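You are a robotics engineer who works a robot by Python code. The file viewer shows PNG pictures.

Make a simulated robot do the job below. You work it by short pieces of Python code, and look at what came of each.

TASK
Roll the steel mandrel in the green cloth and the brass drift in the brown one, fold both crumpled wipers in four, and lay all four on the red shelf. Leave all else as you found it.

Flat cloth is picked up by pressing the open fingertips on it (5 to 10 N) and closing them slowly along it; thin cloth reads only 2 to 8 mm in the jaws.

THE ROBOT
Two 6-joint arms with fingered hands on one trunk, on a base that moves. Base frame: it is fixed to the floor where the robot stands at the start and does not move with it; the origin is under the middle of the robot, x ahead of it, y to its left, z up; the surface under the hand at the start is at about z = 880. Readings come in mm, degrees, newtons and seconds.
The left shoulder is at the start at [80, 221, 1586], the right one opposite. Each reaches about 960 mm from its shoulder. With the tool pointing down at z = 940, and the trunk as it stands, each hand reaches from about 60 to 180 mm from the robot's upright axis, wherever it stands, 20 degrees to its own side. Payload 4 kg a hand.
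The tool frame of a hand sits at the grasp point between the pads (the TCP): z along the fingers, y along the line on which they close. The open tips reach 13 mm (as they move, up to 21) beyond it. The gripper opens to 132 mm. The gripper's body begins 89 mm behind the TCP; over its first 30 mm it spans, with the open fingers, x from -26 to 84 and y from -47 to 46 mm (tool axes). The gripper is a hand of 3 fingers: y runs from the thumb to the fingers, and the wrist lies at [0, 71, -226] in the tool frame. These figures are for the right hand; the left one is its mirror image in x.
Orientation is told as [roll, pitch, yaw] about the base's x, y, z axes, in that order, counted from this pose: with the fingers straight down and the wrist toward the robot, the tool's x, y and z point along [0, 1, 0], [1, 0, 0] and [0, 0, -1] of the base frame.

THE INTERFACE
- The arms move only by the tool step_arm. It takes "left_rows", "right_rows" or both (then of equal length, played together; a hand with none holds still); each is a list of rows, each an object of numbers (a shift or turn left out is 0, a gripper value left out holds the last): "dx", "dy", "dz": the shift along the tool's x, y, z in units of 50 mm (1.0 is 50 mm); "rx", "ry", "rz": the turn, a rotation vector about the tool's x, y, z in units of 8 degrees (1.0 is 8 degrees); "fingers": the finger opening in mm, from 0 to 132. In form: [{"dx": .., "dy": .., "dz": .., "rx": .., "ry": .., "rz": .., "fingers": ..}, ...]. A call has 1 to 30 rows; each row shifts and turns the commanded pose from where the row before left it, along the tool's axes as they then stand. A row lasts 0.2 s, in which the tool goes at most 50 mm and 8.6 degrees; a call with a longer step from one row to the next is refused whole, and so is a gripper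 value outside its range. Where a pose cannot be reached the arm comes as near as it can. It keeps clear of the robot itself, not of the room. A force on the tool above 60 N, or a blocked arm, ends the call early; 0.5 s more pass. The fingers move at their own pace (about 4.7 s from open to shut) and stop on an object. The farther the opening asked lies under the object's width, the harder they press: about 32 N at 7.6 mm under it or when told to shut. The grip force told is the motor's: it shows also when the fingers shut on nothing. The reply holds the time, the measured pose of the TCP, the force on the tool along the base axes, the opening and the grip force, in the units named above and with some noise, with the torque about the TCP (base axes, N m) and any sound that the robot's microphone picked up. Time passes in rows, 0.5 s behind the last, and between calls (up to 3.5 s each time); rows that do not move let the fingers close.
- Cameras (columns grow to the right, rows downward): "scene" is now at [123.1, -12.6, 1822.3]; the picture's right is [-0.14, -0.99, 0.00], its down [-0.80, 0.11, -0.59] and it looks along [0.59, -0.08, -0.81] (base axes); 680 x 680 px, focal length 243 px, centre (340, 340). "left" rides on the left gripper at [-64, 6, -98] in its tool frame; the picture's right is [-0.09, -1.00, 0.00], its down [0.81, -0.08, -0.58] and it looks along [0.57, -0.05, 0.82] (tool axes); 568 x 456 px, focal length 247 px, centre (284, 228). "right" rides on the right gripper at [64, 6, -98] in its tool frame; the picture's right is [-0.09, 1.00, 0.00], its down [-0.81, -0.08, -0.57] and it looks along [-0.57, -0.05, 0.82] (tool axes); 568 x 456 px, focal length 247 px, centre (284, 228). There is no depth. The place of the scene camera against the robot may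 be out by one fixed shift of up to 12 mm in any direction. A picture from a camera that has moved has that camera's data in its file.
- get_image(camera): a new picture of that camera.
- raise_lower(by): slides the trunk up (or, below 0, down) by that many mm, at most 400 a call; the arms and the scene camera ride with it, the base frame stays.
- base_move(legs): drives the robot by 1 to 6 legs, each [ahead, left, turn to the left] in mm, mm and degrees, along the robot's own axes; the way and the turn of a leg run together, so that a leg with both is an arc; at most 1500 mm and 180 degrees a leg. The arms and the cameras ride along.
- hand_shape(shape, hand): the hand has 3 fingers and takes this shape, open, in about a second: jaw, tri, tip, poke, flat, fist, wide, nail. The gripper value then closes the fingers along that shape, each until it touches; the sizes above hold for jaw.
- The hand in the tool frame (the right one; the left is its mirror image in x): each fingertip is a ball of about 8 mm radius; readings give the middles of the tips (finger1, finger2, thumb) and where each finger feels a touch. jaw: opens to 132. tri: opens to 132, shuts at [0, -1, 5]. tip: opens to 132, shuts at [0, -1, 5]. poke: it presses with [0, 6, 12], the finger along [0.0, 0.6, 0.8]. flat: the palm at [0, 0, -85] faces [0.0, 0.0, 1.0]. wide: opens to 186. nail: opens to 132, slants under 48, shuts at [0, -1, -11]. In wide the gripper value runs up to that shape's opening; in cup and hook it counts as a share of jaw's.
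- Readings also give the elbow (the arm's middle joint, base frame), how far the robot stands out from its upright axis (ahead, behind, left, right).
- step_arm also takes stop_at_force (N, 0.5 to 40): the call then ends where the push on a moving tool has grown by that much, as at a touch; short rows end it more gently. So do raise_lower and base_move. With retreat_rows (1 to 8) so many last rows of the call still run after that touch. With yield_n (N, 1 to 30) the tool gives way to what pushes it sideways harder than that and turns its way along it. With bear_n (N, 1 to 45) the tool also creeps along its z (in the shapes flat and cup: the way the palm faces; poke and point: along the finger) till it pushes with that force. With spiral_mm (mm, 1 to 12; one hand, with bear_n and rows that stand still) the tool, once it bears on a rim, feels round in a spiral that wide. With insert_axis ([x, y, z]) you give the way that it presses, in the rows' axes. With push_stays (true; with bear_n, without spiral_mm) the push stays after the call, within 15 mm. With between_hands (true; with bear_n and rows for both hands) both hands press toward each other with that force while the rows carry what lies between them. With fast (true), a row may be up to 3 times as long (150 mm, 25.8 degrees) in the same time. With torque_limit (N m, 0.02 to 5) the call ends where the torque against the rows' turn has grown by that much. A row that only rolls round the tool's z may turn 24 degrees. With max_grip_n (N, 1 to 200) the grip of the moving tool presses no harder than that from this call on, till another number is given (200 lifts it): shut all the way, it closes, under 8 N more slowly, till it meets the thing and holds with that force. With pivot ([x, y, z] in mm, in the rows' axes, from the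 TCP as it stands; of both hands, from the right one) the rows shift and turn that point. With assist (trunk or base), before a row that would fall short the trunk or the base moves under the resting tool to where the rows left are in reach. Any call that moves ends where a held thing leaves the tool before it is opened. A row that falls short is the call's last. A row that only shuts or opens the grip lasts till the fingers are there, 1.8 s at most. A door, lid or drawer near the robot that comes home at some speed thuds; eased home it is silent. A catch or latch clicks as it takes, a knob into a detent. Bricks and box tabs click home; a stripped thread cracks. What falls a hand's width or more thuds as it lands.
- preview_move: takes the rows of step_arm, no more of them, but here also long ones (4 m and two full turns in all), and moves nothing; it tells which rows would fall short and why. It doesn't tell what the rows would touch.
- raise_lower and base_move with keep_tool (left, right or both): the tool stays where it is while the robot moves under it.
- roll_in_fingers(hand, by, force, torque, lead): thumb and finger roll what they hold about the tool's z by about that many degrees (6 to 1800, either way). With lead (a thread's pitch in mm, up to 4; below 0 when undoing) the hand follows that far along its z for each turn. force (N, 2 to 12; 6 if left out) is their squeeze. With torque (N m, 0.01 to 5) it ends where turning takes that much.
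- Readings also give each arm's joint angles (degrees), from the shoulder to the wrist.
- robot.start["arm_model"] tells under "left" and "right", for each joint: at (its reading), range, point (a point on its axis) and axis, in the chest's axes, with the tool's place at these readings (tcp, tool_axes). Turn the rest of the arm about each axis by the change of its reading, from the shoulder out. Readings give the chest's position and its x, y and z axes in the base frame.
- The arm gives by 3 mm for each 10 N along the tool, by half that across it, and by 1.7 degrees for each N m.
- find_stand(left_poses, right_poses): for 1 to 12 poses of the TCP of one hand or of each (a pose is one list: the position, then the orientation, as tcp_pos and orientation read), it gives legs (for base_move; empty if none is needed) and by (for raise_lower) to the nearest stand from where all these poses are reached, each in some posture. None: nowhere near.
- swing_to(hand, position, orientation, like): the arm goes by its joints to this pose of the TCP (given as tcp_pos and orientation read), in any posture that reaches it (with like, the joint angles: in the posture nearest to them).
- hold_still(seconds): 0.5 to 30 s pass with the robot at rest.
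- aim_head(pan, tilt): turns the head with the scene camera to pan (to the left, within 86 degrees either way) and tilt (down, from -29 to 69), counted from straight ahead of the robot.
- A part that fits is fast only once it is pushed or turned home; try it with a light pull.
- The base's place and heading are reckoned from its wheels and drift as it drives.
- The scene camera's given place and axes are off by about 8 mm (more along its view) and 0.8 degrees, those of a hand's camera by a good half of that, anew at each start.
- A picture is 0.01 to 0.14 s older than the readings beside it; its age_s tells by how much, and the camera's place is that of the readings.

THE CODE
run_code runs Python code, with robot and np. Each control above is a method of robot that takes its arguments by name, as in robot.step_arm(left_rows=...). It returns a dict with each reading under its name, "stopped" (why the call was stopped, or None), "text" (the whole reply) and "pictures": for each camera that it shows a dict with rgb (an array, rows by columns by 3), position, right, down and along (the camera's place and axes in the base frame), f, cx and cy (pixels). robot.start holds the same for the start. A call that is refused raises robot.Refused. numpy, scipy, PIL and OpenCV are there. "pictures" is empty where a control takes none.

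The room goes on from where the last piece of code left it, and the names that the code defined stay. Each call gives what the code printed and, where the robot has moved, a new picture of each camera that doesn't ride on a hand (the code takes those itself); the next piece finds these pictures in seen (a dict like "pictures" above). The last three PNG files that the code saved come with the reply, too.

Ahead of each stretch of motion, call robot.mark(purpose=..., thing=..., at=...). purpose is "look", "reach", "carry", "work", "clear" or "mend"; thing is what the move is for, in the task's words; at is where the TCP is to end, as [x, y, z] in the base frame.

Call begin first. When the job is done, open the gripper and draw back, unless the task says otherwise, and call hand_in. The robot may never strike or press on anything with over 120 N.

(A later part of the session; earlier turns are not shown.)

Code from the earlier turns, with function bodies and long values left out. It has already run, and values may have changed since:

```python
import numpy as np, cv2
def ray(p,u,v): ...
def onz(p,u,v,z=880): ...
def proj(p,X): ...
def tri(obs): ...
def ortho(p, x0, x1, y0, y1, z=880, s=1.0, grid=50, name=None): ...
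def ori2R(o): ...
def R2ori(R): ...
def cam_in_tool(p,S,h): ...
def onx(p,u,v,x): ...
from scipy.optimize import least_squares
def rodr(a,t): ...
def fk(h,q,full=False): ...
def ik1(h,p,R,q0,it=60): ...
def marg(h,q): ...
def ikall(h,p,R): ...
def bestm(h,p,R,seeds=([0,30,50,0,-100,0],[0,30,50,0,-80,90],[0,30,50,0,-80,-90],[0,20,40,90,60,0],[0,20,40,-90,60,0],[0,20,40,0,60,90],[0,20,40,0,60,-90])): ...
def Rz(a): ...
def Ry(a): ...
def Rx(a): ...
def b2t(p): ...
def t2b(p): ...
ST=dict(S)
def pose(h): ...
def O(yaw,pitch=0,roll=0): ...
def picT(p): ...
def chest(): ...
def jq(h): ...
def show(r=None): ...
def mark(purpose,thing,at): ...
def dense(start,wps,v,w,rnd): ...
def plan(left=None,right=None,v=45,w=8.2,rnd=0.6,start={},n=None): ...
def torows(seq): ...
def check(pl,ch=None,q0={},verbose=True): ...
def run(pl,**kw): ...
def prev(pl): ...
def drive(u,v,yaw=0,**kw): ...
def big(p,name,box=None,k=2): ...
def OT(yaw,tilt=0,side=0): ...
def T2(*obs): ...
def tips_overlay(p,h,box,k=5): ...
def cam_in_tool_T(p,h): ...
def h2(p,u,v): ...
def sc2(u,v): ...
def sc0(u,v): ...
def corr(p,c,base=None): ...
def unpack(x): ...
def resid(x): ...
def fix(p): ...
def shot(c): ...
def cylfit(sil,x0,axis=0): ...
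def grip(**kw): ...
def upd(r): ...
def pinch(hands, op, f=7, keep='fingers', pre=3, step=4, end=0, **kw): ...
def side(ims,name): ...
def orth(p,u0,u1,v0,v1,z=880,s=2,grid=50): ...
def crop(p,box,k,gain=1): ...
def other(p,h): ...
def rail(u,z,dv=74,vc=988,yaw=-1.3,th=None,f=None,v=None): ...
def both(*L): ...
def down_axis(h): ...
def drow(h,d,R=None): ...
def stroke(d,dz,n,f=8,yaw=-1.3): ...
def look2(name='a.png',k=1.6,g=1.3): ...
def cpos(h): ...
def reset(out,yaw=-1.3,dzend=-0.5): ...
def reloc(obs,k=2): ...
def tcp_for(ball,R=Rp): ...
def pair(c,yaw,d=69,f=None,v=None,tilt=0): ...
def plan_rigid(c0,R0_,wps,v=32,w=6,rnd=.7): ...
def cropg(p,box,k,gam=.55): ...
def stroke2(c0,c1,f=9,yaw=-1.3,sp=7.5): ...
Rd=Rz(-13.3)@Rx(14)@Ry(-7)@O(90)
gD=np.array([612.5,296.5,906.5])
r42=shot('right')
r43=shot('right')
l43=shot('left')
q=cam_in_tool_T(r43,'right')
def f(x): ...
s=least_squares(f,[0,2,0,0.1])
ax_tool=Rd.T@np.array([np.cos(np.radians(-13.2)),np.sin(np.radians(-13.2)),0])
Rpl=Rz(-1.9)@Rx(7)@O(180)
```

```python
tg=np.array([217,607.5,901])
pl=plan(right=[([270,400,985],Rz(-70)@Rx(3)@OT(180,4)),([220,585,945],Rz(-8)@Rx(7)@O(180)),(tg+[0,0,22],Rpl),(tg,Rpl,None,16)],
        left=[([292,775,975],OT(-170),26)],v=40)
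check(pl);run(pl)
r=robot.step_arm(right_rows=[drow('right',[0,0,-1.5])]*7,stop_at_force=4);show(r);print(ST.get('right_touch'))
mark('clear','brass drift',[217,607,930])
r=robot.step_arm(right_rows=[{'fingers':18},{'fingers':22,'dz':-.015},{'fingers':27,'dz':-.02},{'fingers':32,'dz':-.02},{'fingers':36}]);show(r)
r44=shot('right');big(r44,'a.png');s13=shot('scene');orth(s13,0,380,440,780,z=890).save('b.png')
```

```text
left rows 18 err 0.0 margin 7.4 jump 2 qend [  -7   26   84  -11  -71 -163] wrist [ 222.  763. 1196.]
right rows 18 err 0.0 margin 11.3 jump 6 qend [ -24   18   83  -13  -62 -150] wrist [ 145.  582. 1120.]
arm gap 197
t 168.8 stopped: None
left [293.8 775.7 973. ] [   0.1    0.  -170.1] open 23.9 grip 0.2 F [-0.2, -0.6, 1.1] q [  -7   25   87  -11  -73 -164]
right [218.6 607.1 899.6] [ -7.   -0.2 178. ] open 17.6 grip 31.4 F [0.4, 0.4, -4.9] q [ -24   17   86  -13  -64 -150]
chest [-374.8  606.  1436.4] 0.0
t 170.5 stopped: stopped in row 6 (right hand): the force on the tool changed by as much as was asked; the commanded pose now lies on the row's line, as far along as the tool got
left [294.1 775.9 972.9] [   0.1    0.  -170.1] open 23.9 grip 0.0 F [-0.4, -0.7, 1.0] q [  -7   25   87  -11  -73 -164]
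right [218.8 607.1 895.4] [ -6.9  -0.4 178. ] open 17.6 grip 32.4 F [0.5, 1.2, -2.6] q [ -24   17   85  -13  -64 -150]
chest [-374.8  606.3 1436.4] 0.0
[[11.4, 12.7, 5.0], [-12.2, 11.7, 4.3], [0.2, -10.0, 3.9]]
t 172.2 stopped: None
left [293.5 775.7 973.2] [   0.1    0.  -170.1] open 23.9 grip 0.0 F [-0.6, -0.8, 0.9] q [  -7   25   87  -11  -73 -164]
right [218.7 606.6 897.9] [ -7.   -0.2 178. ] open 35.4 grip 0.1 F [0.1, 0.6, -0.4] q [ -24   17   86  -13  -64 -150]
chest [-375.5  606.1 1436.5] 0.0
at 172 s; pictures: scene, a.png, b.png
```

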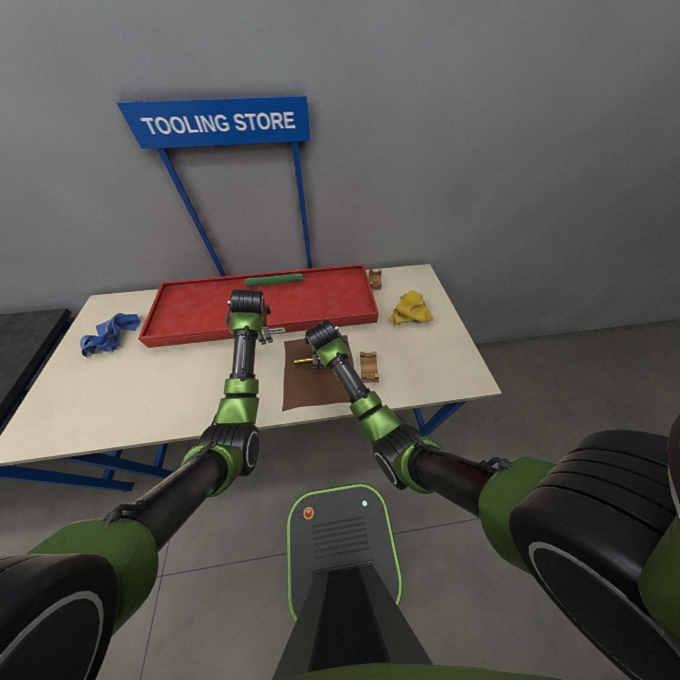

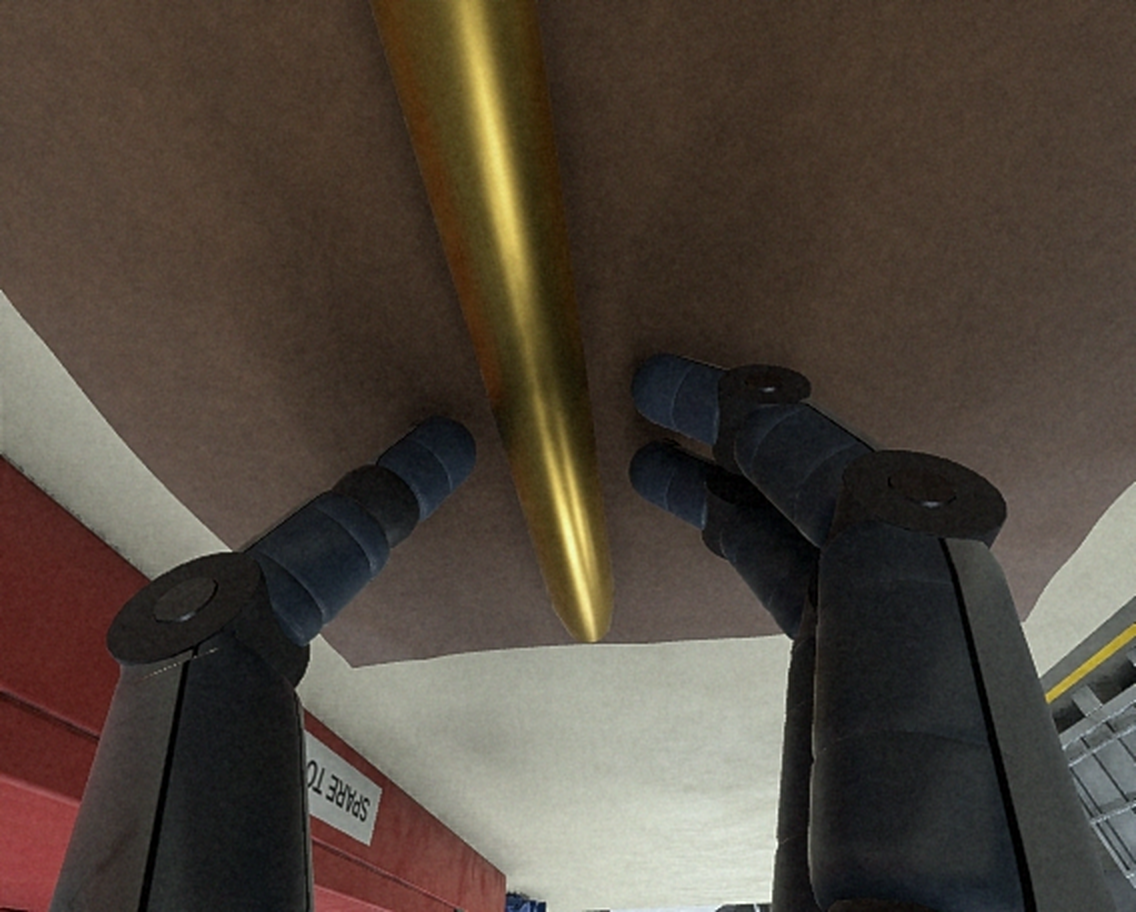

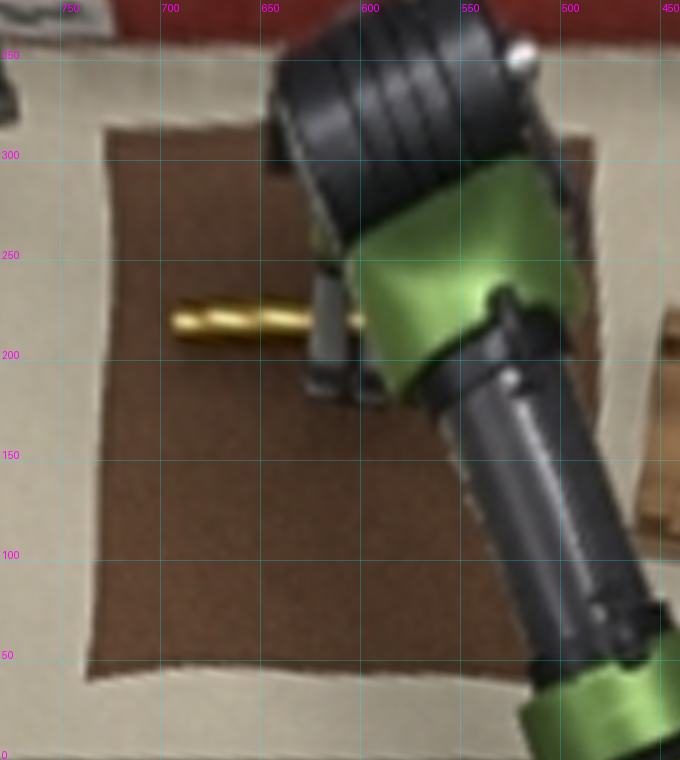

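```python
def pinch(hands,op,f=7,keep='fingers',pre=3,step=4,end=0,extra=6,still=3,**kw):
    s={'fingers':1,'thumb':-1,'mid':0}
    n=int(np.ceil(op/step));rows={}
    for h in hands:
        k=keep[h] if isinstance(keep,dict) else keep
        rows[h+'_rows']=[{'dz':pre/100}]*2+[{}]*still+[{'dy':s[k]*op/n/2/50,'fingers':round(op*(1-(i+1)/n)+end*(i+1)/n,1)} for i in range(n)]+[{'dy':s[k]*extra/100}]*2+[{}]
    r=robot.step_arm(**rows,bear_n=f,**kw);show(r)
    for h in hands: print(h,'tips',ST[h+'_fingertips'],'touch',ST.get(h+'_touch'))
    return r
pl=plan(right=[([218,606,935],Rpl,36,22),([291,517,933],OT(178),26),([296.5,513,899],None,26,25)],
        left=[([298,702,945],OT(-179),26),([299,697,899],OT(-181),26,25)],v=35)
check(pl)
mark('reach','brown cloth',[296,513,893])
run(pl)
r45,l45=look2()
side([orth(p,200,380,450,760,z=881,s=3) for p in(l45,r45)],'c.png')
```

```text
left rows 10 err 0.0 margin 7.0 jump 3 qend [ -14   26   70  -10  -58 -165] wrist [ 228.  698. 1120.]
right rows 10 err 0.0 margin 10.4 jump 4 qend [ -14   26   71  -12  -58 -161] wrist [ 226.  516. 1120.]
arm gap 161
t 174.8 stopped: None
left [299.1 696.8 898.5] [ -0.2  -0.1 179.4] open 23.9 grip 0.1 F [0.0, 0.0, 1.2] q [ -14   26   72  -10  -59 -165]
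right [297.  513.2 899.2] [ -0.1   0.1 178.3] open 25.0 grip 0.0 F [-0.2, -0.1, -0.4] q [ -14   25   73  -12  -60 -162]
chest [-375.   605.6 1436.5] 0.0
at 175 s; pictures: scene, a.png, c.png
```

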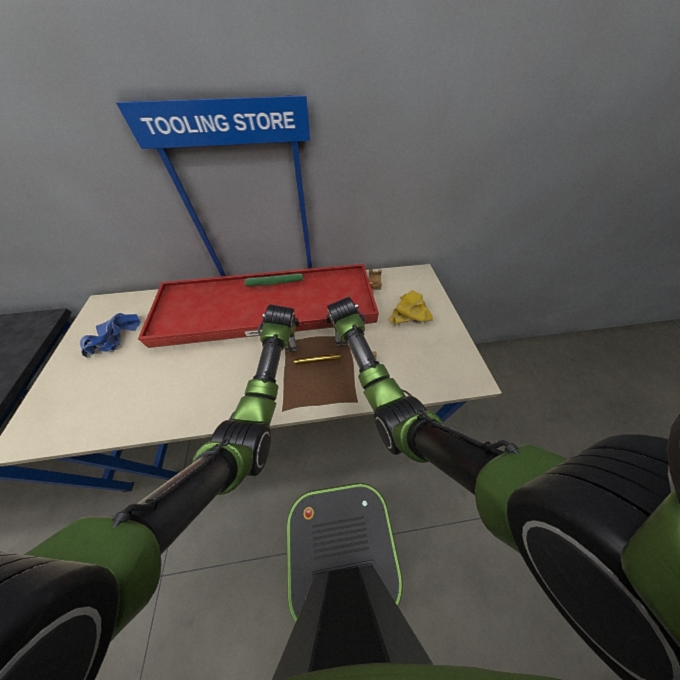

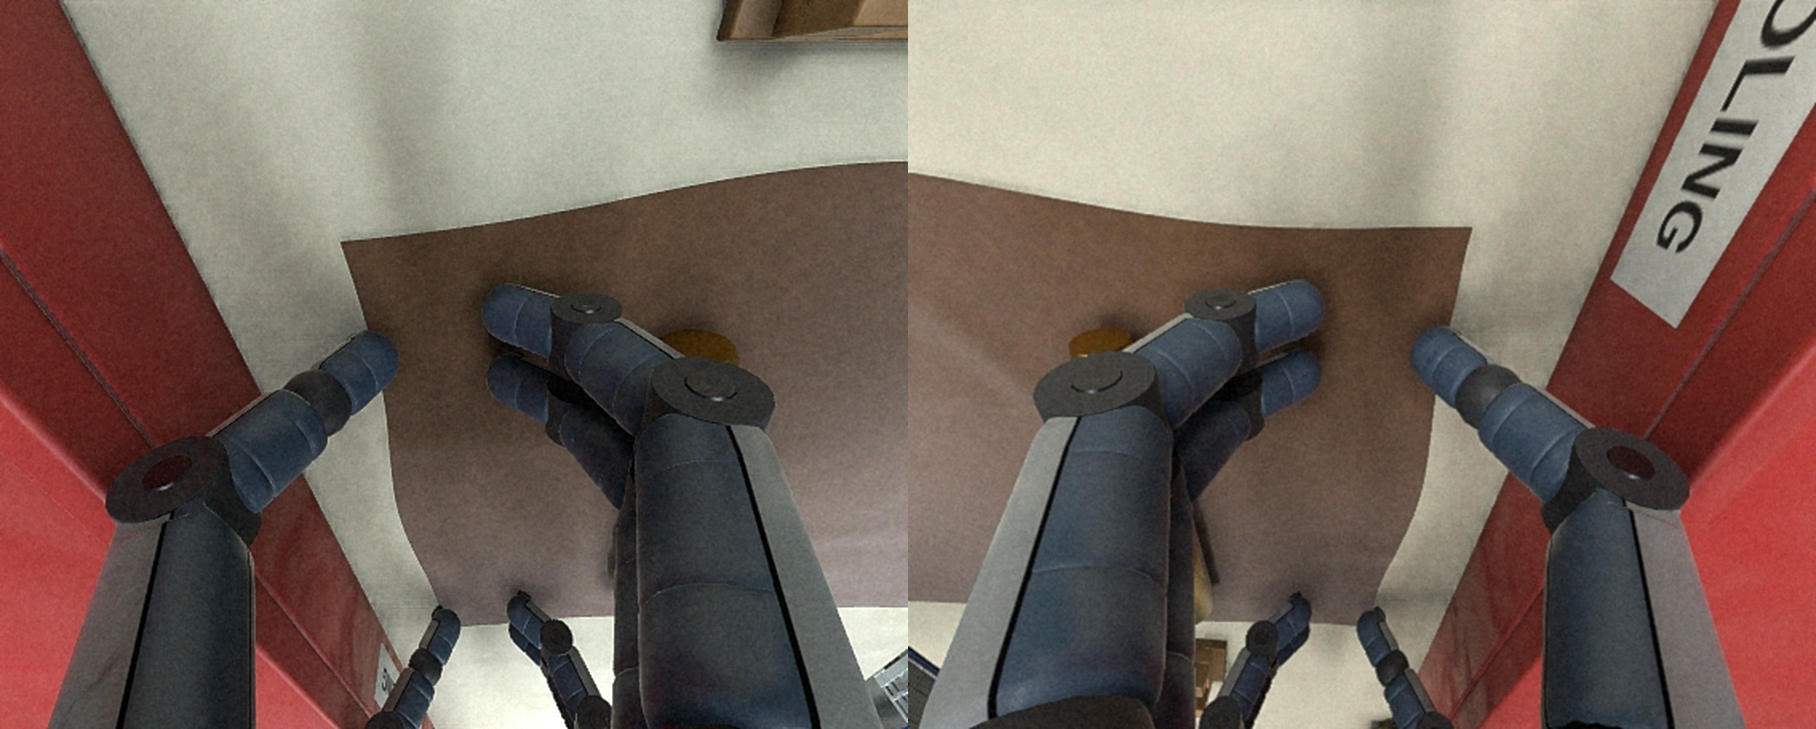

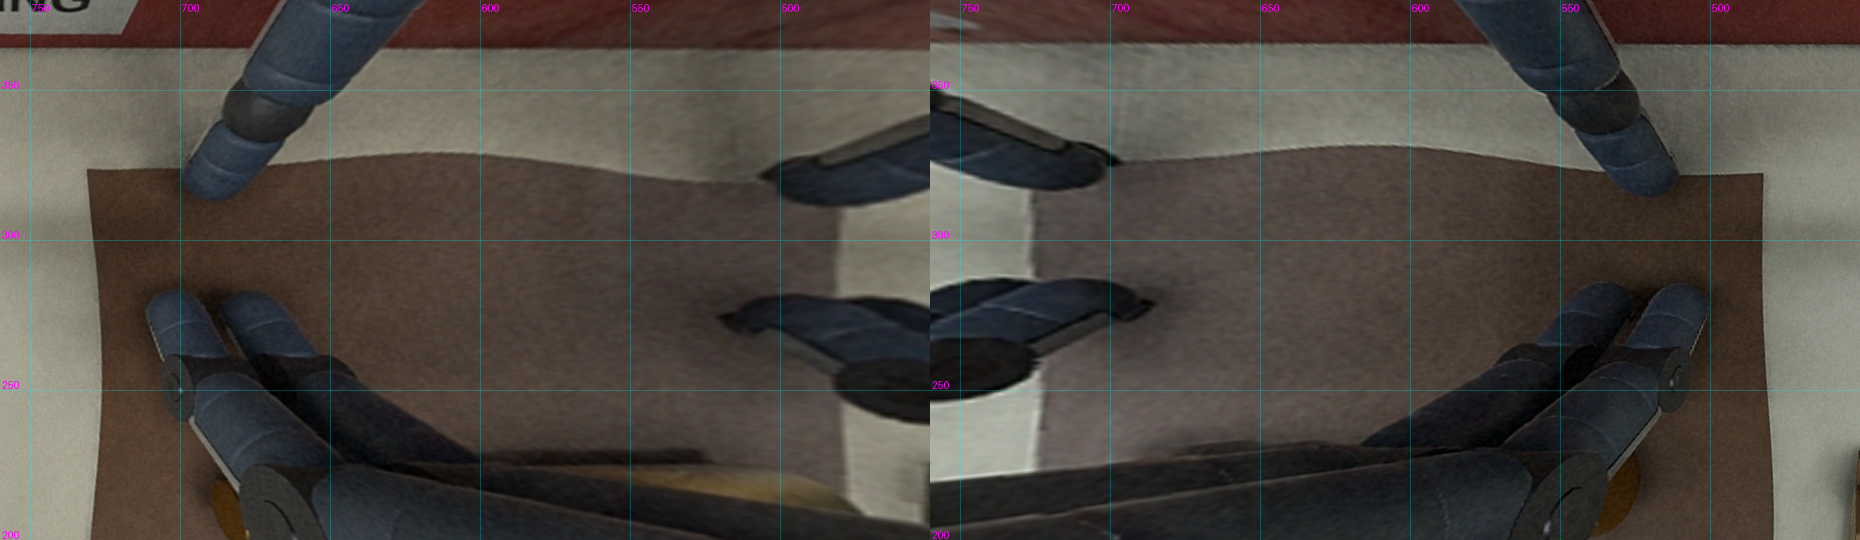

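```python
mark('work','brown cloth',[178,514,903])
r=pinch(['left','right'],25,pre=4)
r46,l46=look2()
pl=plan(right=[([275,513,914],OT(178,3)),([252,513.5,938],OT(178,10))],
        left=[([277,697,914],OT(179,3)),([255,697.5,938],OT(179,10))],v=13,rnd=.7)
run(pl)
r47,l47=look2('b.png')
```

```text
t 178.1 stopped: None
left [281.1 697.  891.2] [ -0.1   0.2 178.9] open 9.1 grip 32.0 F [1.6, -1.6, 6.4] q [ -14   23   76  -10  -59 -165]
right [279.2 514.2 891. ] [ -0.2   0.4 178.3] open 4.9 grip 31.8 F [1.6, 0.4, 7.1] q [ -14   22   76  -12  -60 -161]
chest [-376.9  605.6 1436.5] 0.0
left tips [[-12.7, 6.5, 1.7], [12.3, 4.7, 2.1], [0.3, -4.3, -0.6]] touch None
right tips [[12.0, 2.5, 1.4], [-12.2, 4.0, 2.3], [-0.2, 0.4, -2.3]] touch None
t 180.0 stopped: None
left [254.8 697.4 935.1] [ -0.3   9.8 179.1] open 7.8 grip 31.7 F [-0.3, -1.5, 0.3] q [ -16   14   94  -14  -59 -163]
right [251.1 513.5 933.9] [  0.    9.7 177.9] open 3.8 grip 31.7 F [0.5, 0.1, -0.4] q [ -17   13   94  -17  -60 -159]
chest [-376.2  605.5 1436.5] 0.0
at 180 s; pictures: scene, a.png, b.png
```

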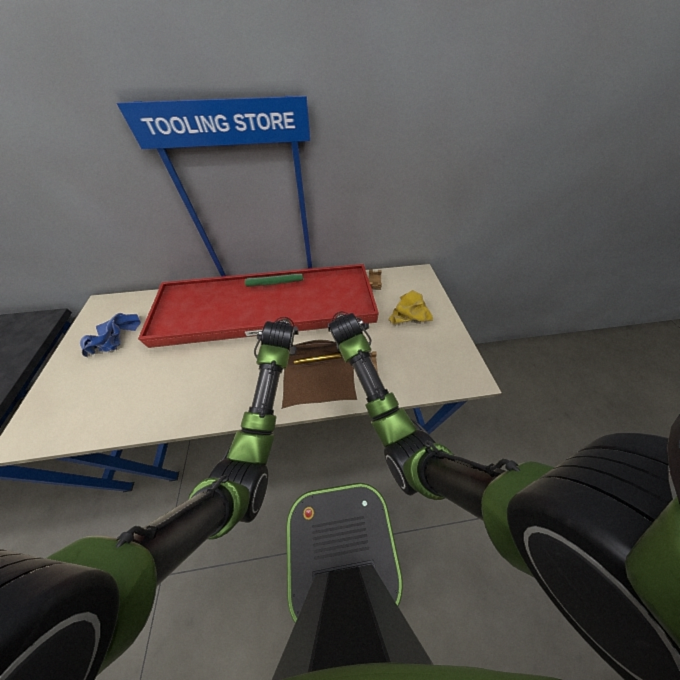

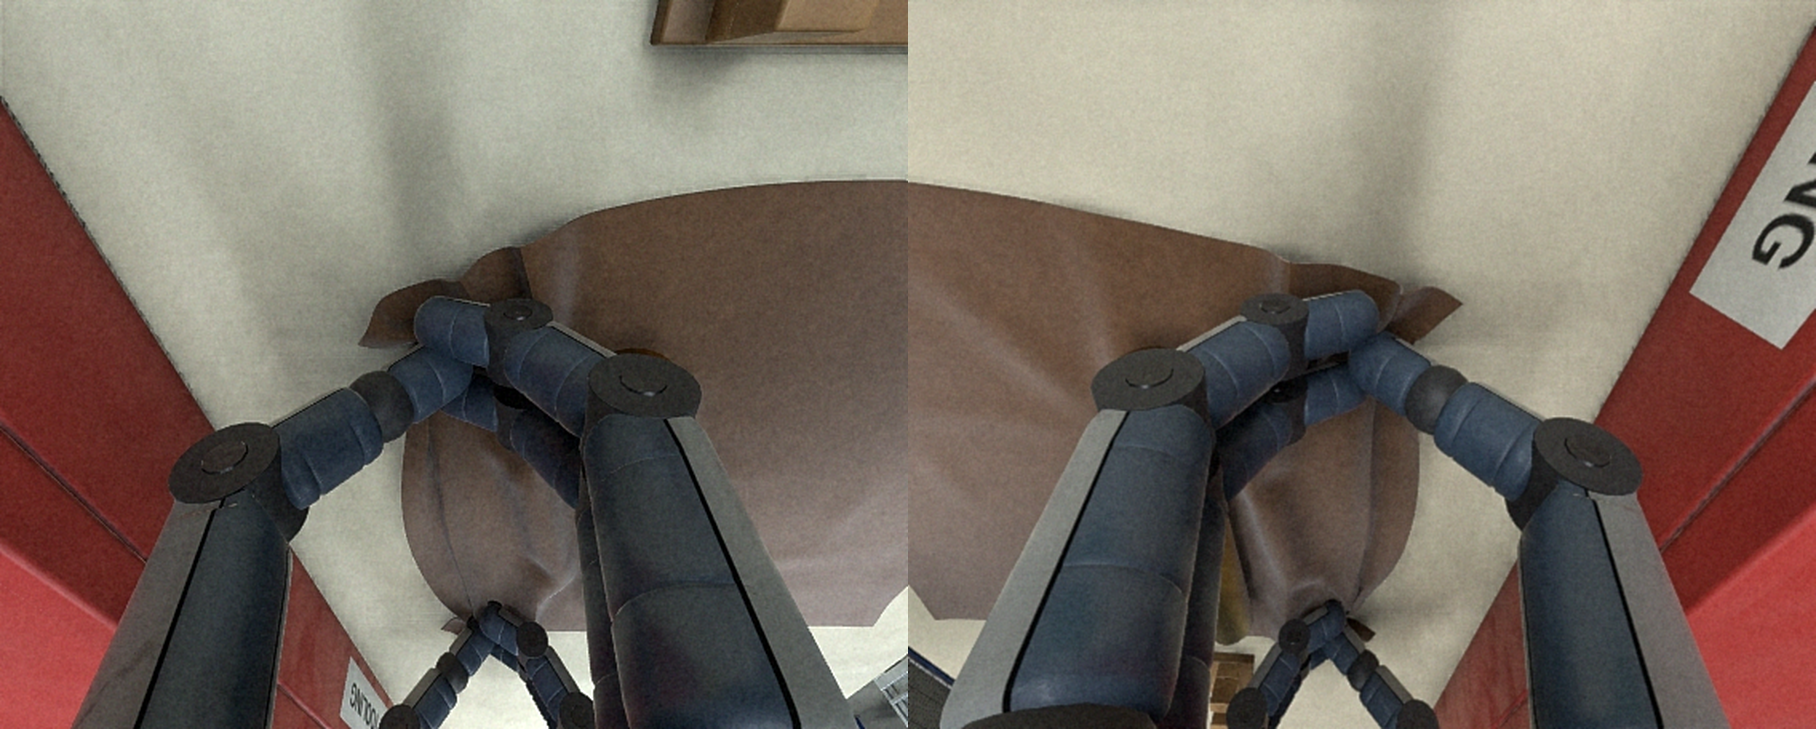

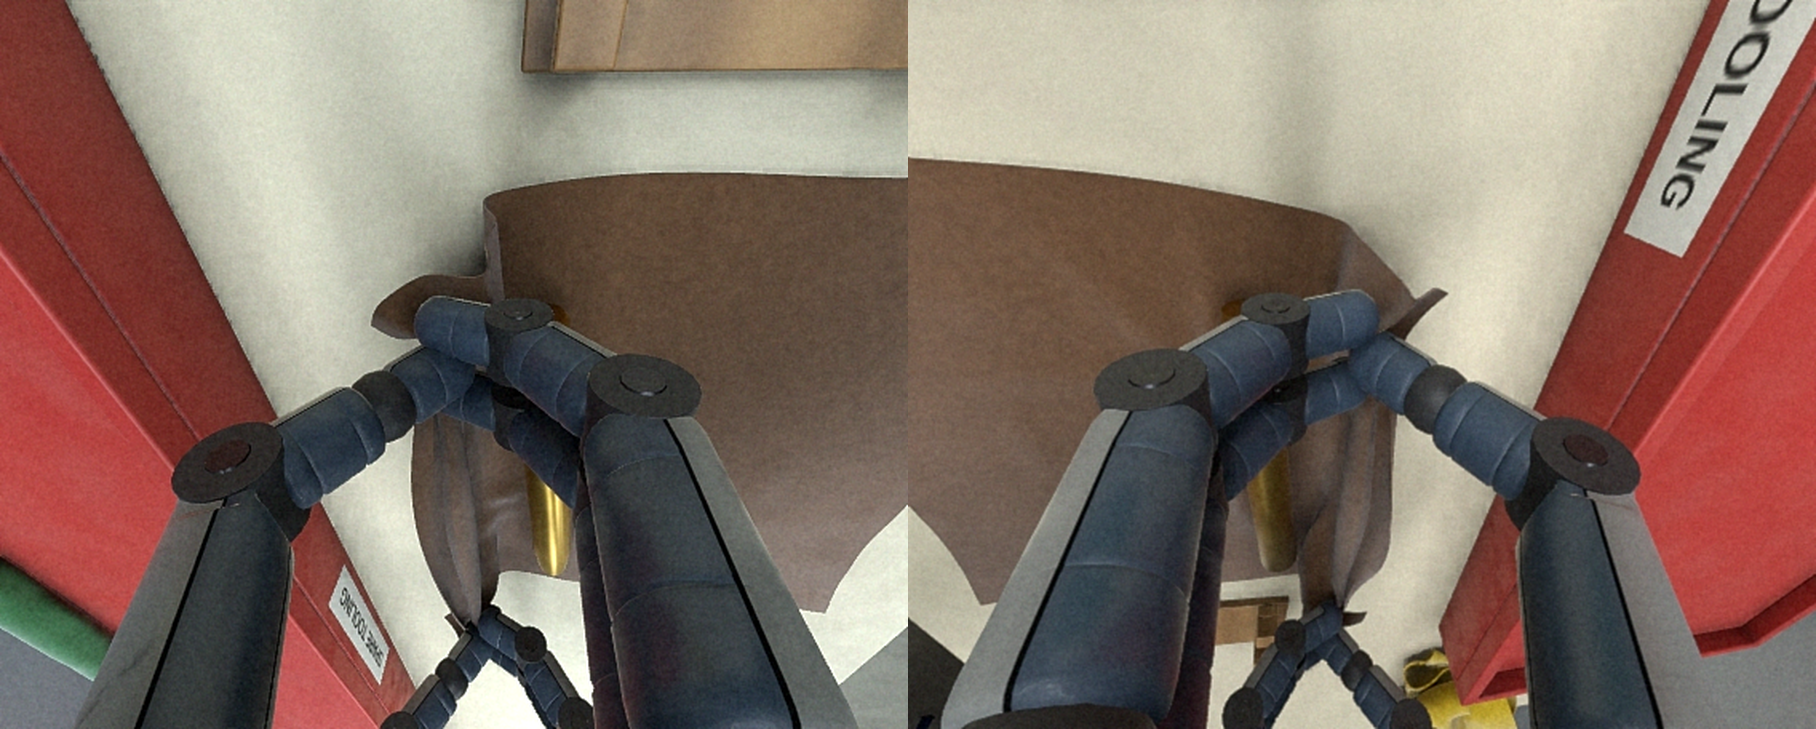

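```python
pl=plan(right=[([228,514,941],OT(178,18)),([203,514.5,936],OT(178,26)),([183,515,921],OT(178,33)),([171,515.5,903],OT(178,38))],
        left=[([233,698,941],OT(178,18)),([208,698.5,936],OT(178,26)),([188,699,921],OT(178,33)),([176,699.5,903],OT(178,38))],v=14,rnd=.7)
run(pl)
r48,l48=look2();s14=shot('scene')
side([orth(p,0,330,450,770,z=892) for p in(s14,l48,r48)],'b.png')
```

```text
t 183.5 stopped: None
left [176.1 699.4 902.4] [ -1.4  37.8 177.6] open 6.8 grip 31.8 F [0.0, -2.3, 2.6] q [ -24  -11  104  -56  -27 -123]
right [171.1 515.  903.5] [ -1.5  38.  177.4] open 1.0 grip 31.8 F [-0.5, 0.2, 0.8] q [ -26  -12  104  -62  -31 -115]
chest [-377.8  605.6 1436.5] 0.0
at 183 s; pictures: scene, a.png, b.png
```

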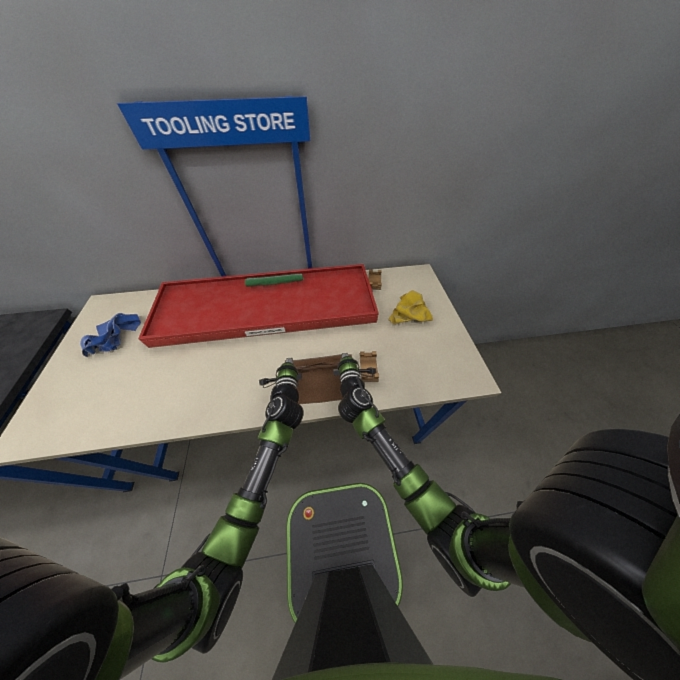

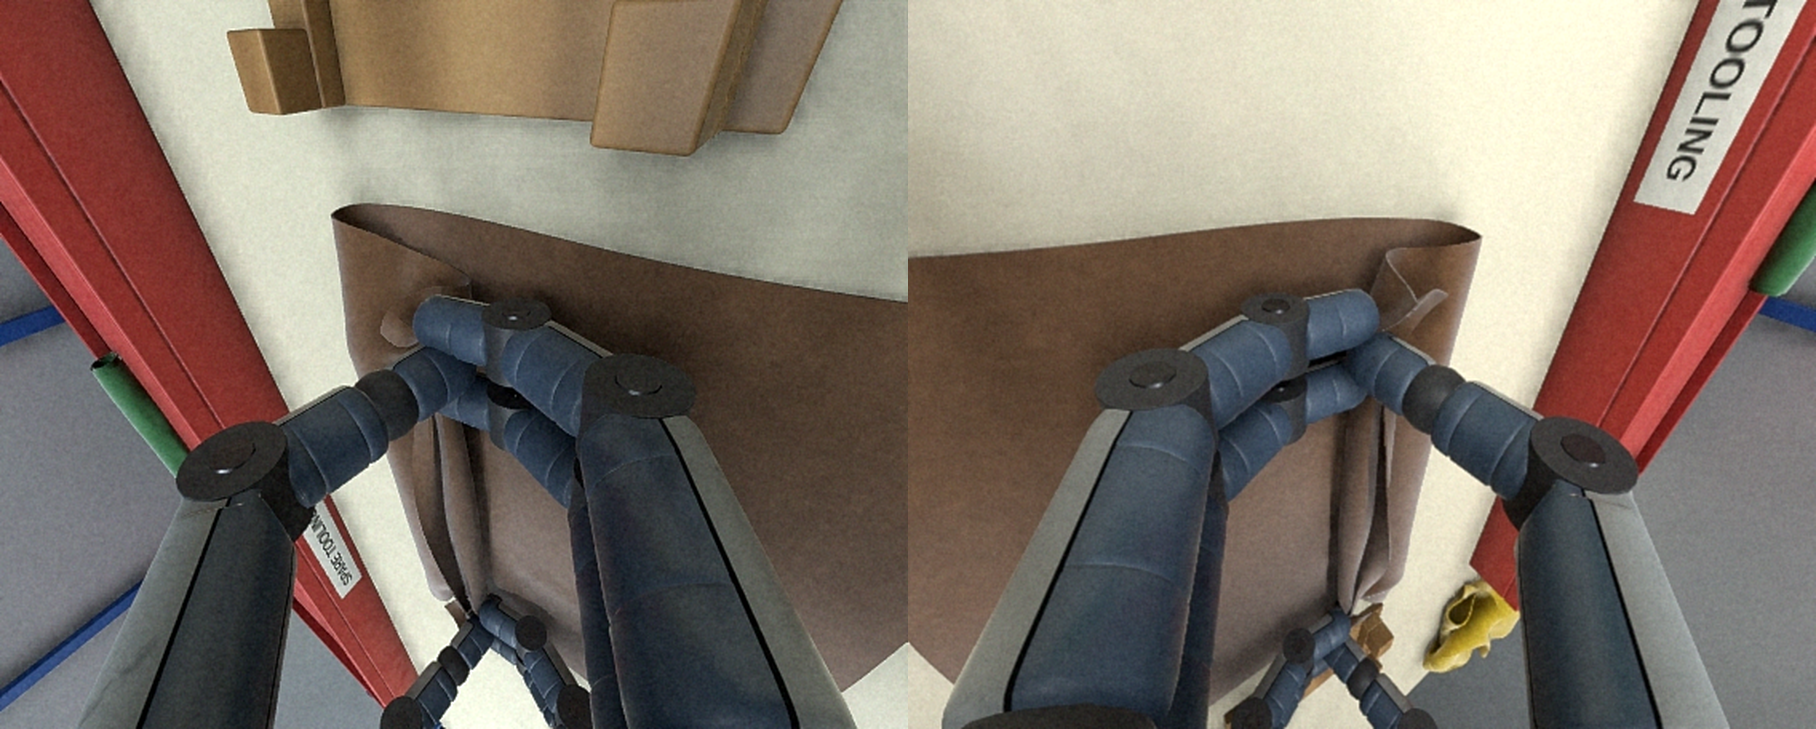

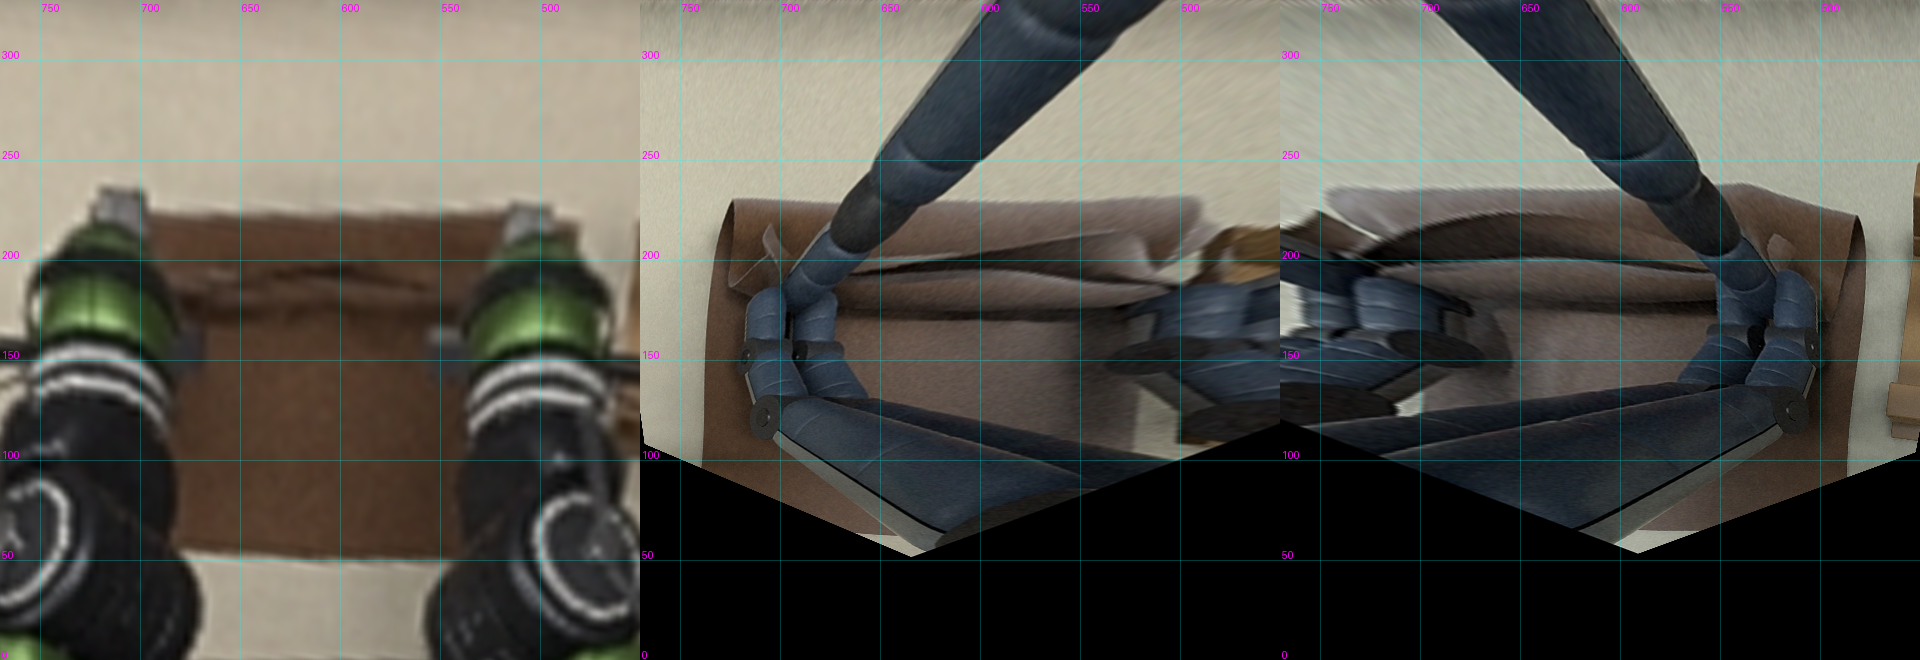

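```python
mark('work','brown cloth',[268,537,929])
rel=[{'fingers':8},{'fingers':12,'dy':-.02},{'fingers':16,'dy':-.04},{'fingers':20,'dy':-.04},{'dz':-.06}]
upd(robot.step_arm(left_rows=rel,right_rows=rel))
B=dict(vc=606,yaw=-1.9,dv=69)
pl=plan(right=[([158,519,922],OT(178,41),20,12)]+[rail(175,950,th=50,f=14,**B)['right'],rail(268,953,**B)['right'],rail(269,938,v=14,**B)['right']],
        left=[([163,695,922],OT(178,41),20,12)]+[rail(175,950,th=50,f=14,**B)['left'],rail(268,953,**B)['left'],rail(269,938,v=14,**B)['left']],v=28,rnd=.6)
check(pl);run(pl)
r49,l49=look2();s15=shot('scene')
side([orth(p,100,300,450,770,z=892) for p in(s15,l49,r49)],'b.png')
```

```text
left rows 11 err 0.0 margin 38.4 jump 13 qend [ -23    0   84 -126  -26  -55] wrist [ 42. 682. 989.]
right rows 11 err 0.0 margin 41.9 jump 11 qend [ -25    0   84 -119  -31  -62] wrist [ 37. 545. 989.]
arm gap 138
t 188.5 stopped: None
left [271.2 675.2 938.2] [  0.1  59.  178.3] open 15.2 grip 0.1 F [-0.6, -1.8, 2.7] q [ -23   -1   86 -123  -25  -58]
right [266.9 537.5 938.2] [  0.   59.  178.3] open 13.4 grip 0.1 F [-0.9, -1.6, 1.1] q [ -26   -1   86 -117  -30  -64]
chest [-377.   605.8 1436.5] 0.0
at 188 s; pictures: scene, a.png, b.png
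```

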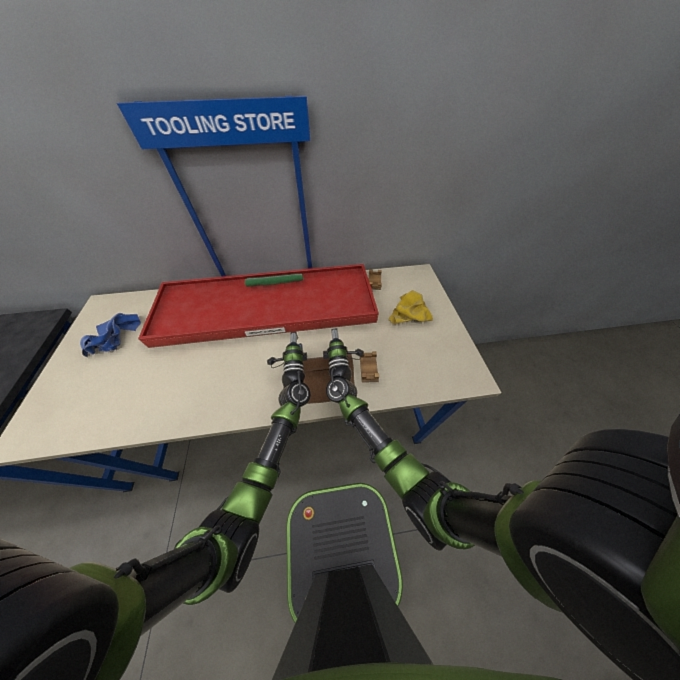

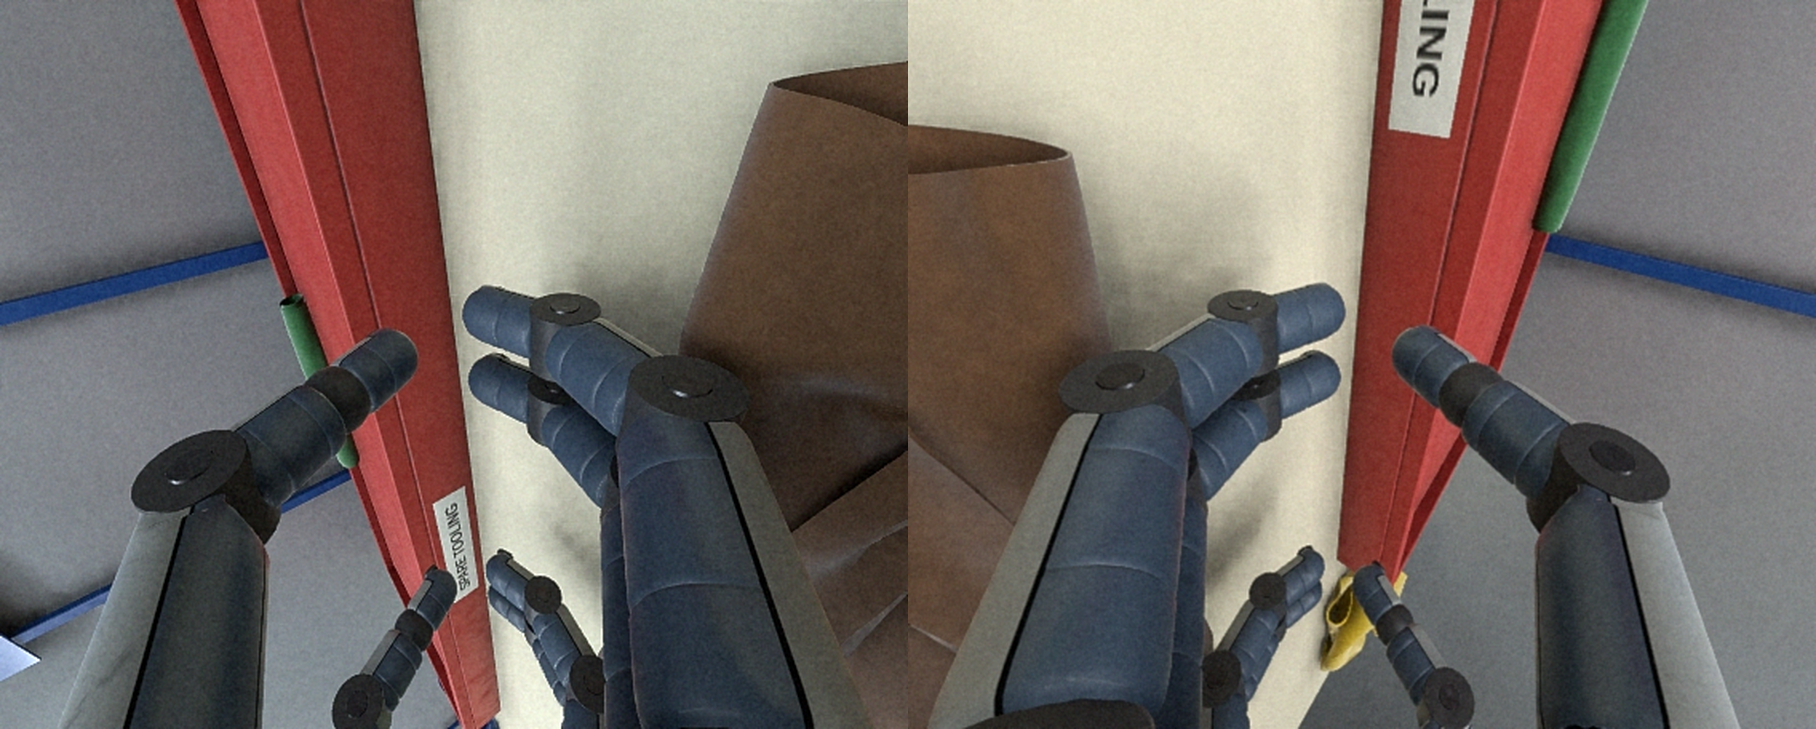

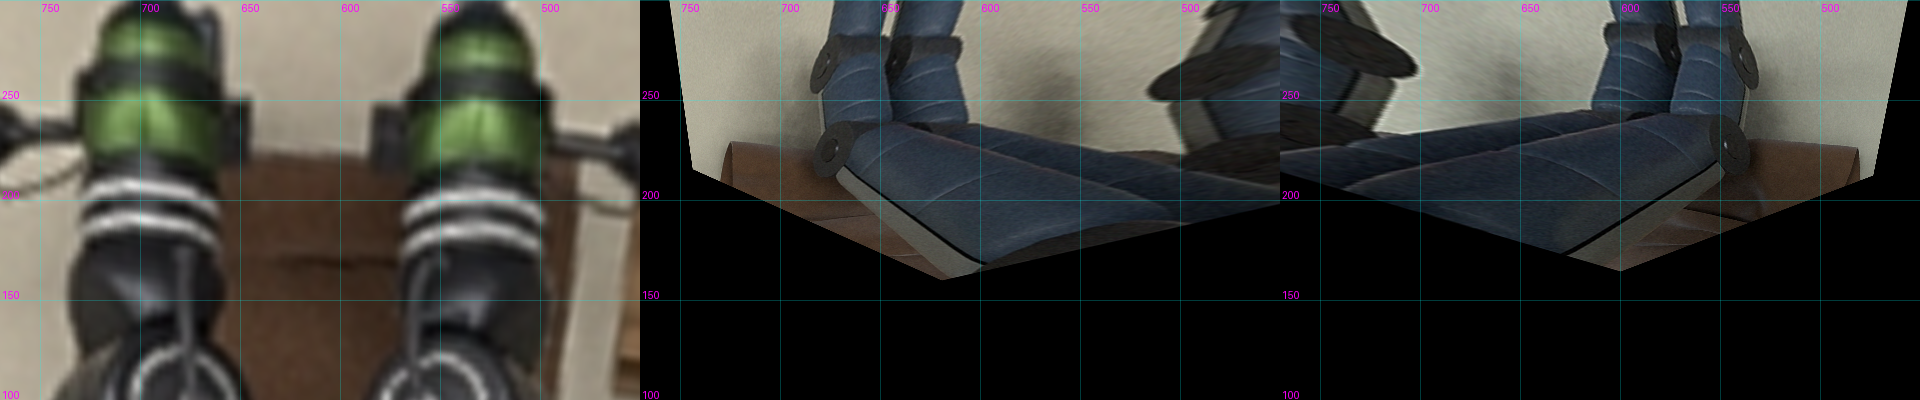

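```python
run(plan(**both(rail(267,929,**B)),v=5,rnd=.3))
r=robot.step_arm(left_rows=[{}]*3,right_rows=[{}]*3,bear_n=8,insert_axis=down_axis('right'));show(r)
print(cpos('left'),cpos('right'),ST['left_torque'],ST['right_torque'])
```

```text
t 189.8 stopped: None
left [269.3 675.  929. ] [  0.   59.  178.2] open 15.2 grip 0.0 F [0.2, -1.8, 3.0] q [ -23   -1   85 -126  -26  -55]
right [264.5 536.9 929. ] [  0.   59.  178.3] open 13.3 grip 0.1 F [-0.7, -1.4, 1.3] q [ -26   -1   84 -119  -31  -61]
chest [-377.1  605.8 1436.5] 0.0
t 191.1 stopped: None
left [269.1 675.4 926.7] [  0.3  58.7 178.5] open 14.6 grip 0.1 F [0.1, -1.9, 7.6] q [ -23   -1   84 -126  -26  -54]
right [265.  537.  927.7] [  0.   58.7 178.3] open 13.0 grip 0.0 F [-0.4, -2.2, 7.9] q [ -25    0   84 -119  -31  -61]
chest [-378.3  605.4 1436.6] 0.0
[209.9 665.6 902.7] [214.9 537.9 902.1] [0.17, 0.71, 0.29] [0.1, 0.46, 0.28]
at 191 s; pictures: scene
```

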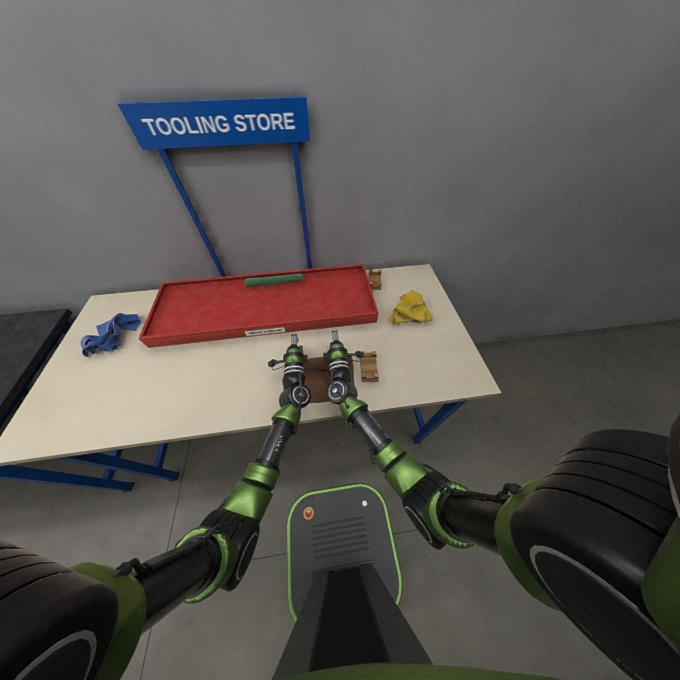

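```python
stroke2(-53,-8,yaw=-1.5)
r50,l50=look2();s16=shot('scene')
side([orth(p,50,250,450,770,z=892) for p in(s16,l50,r50)],'b.png')
```

```text
t 194.8 stopped: None
left [175.8 677.9 928.3] [  0.6  59.1 178.8] open 15.1 grip 0.1 F [-0.4, -2.9, 8.5] q [ -30  -14   97 -120  -32  -61]
right [171.4 540.3 926.8] [ -0.2  59.1 178.1] open 13.9 grip 0.1 F [-0.6, -2.4, 6.8] q [ -34  -12   95 -114  -39  -66]
chest [-379.5  605.3 1436.5] 0.0
contacts [167.7 666.8 902. ] None [0.16, 0.43, 0.36] [0.15, 0.18, 0.34]
at 195 s; pictures: scene, a.png, b.png
```

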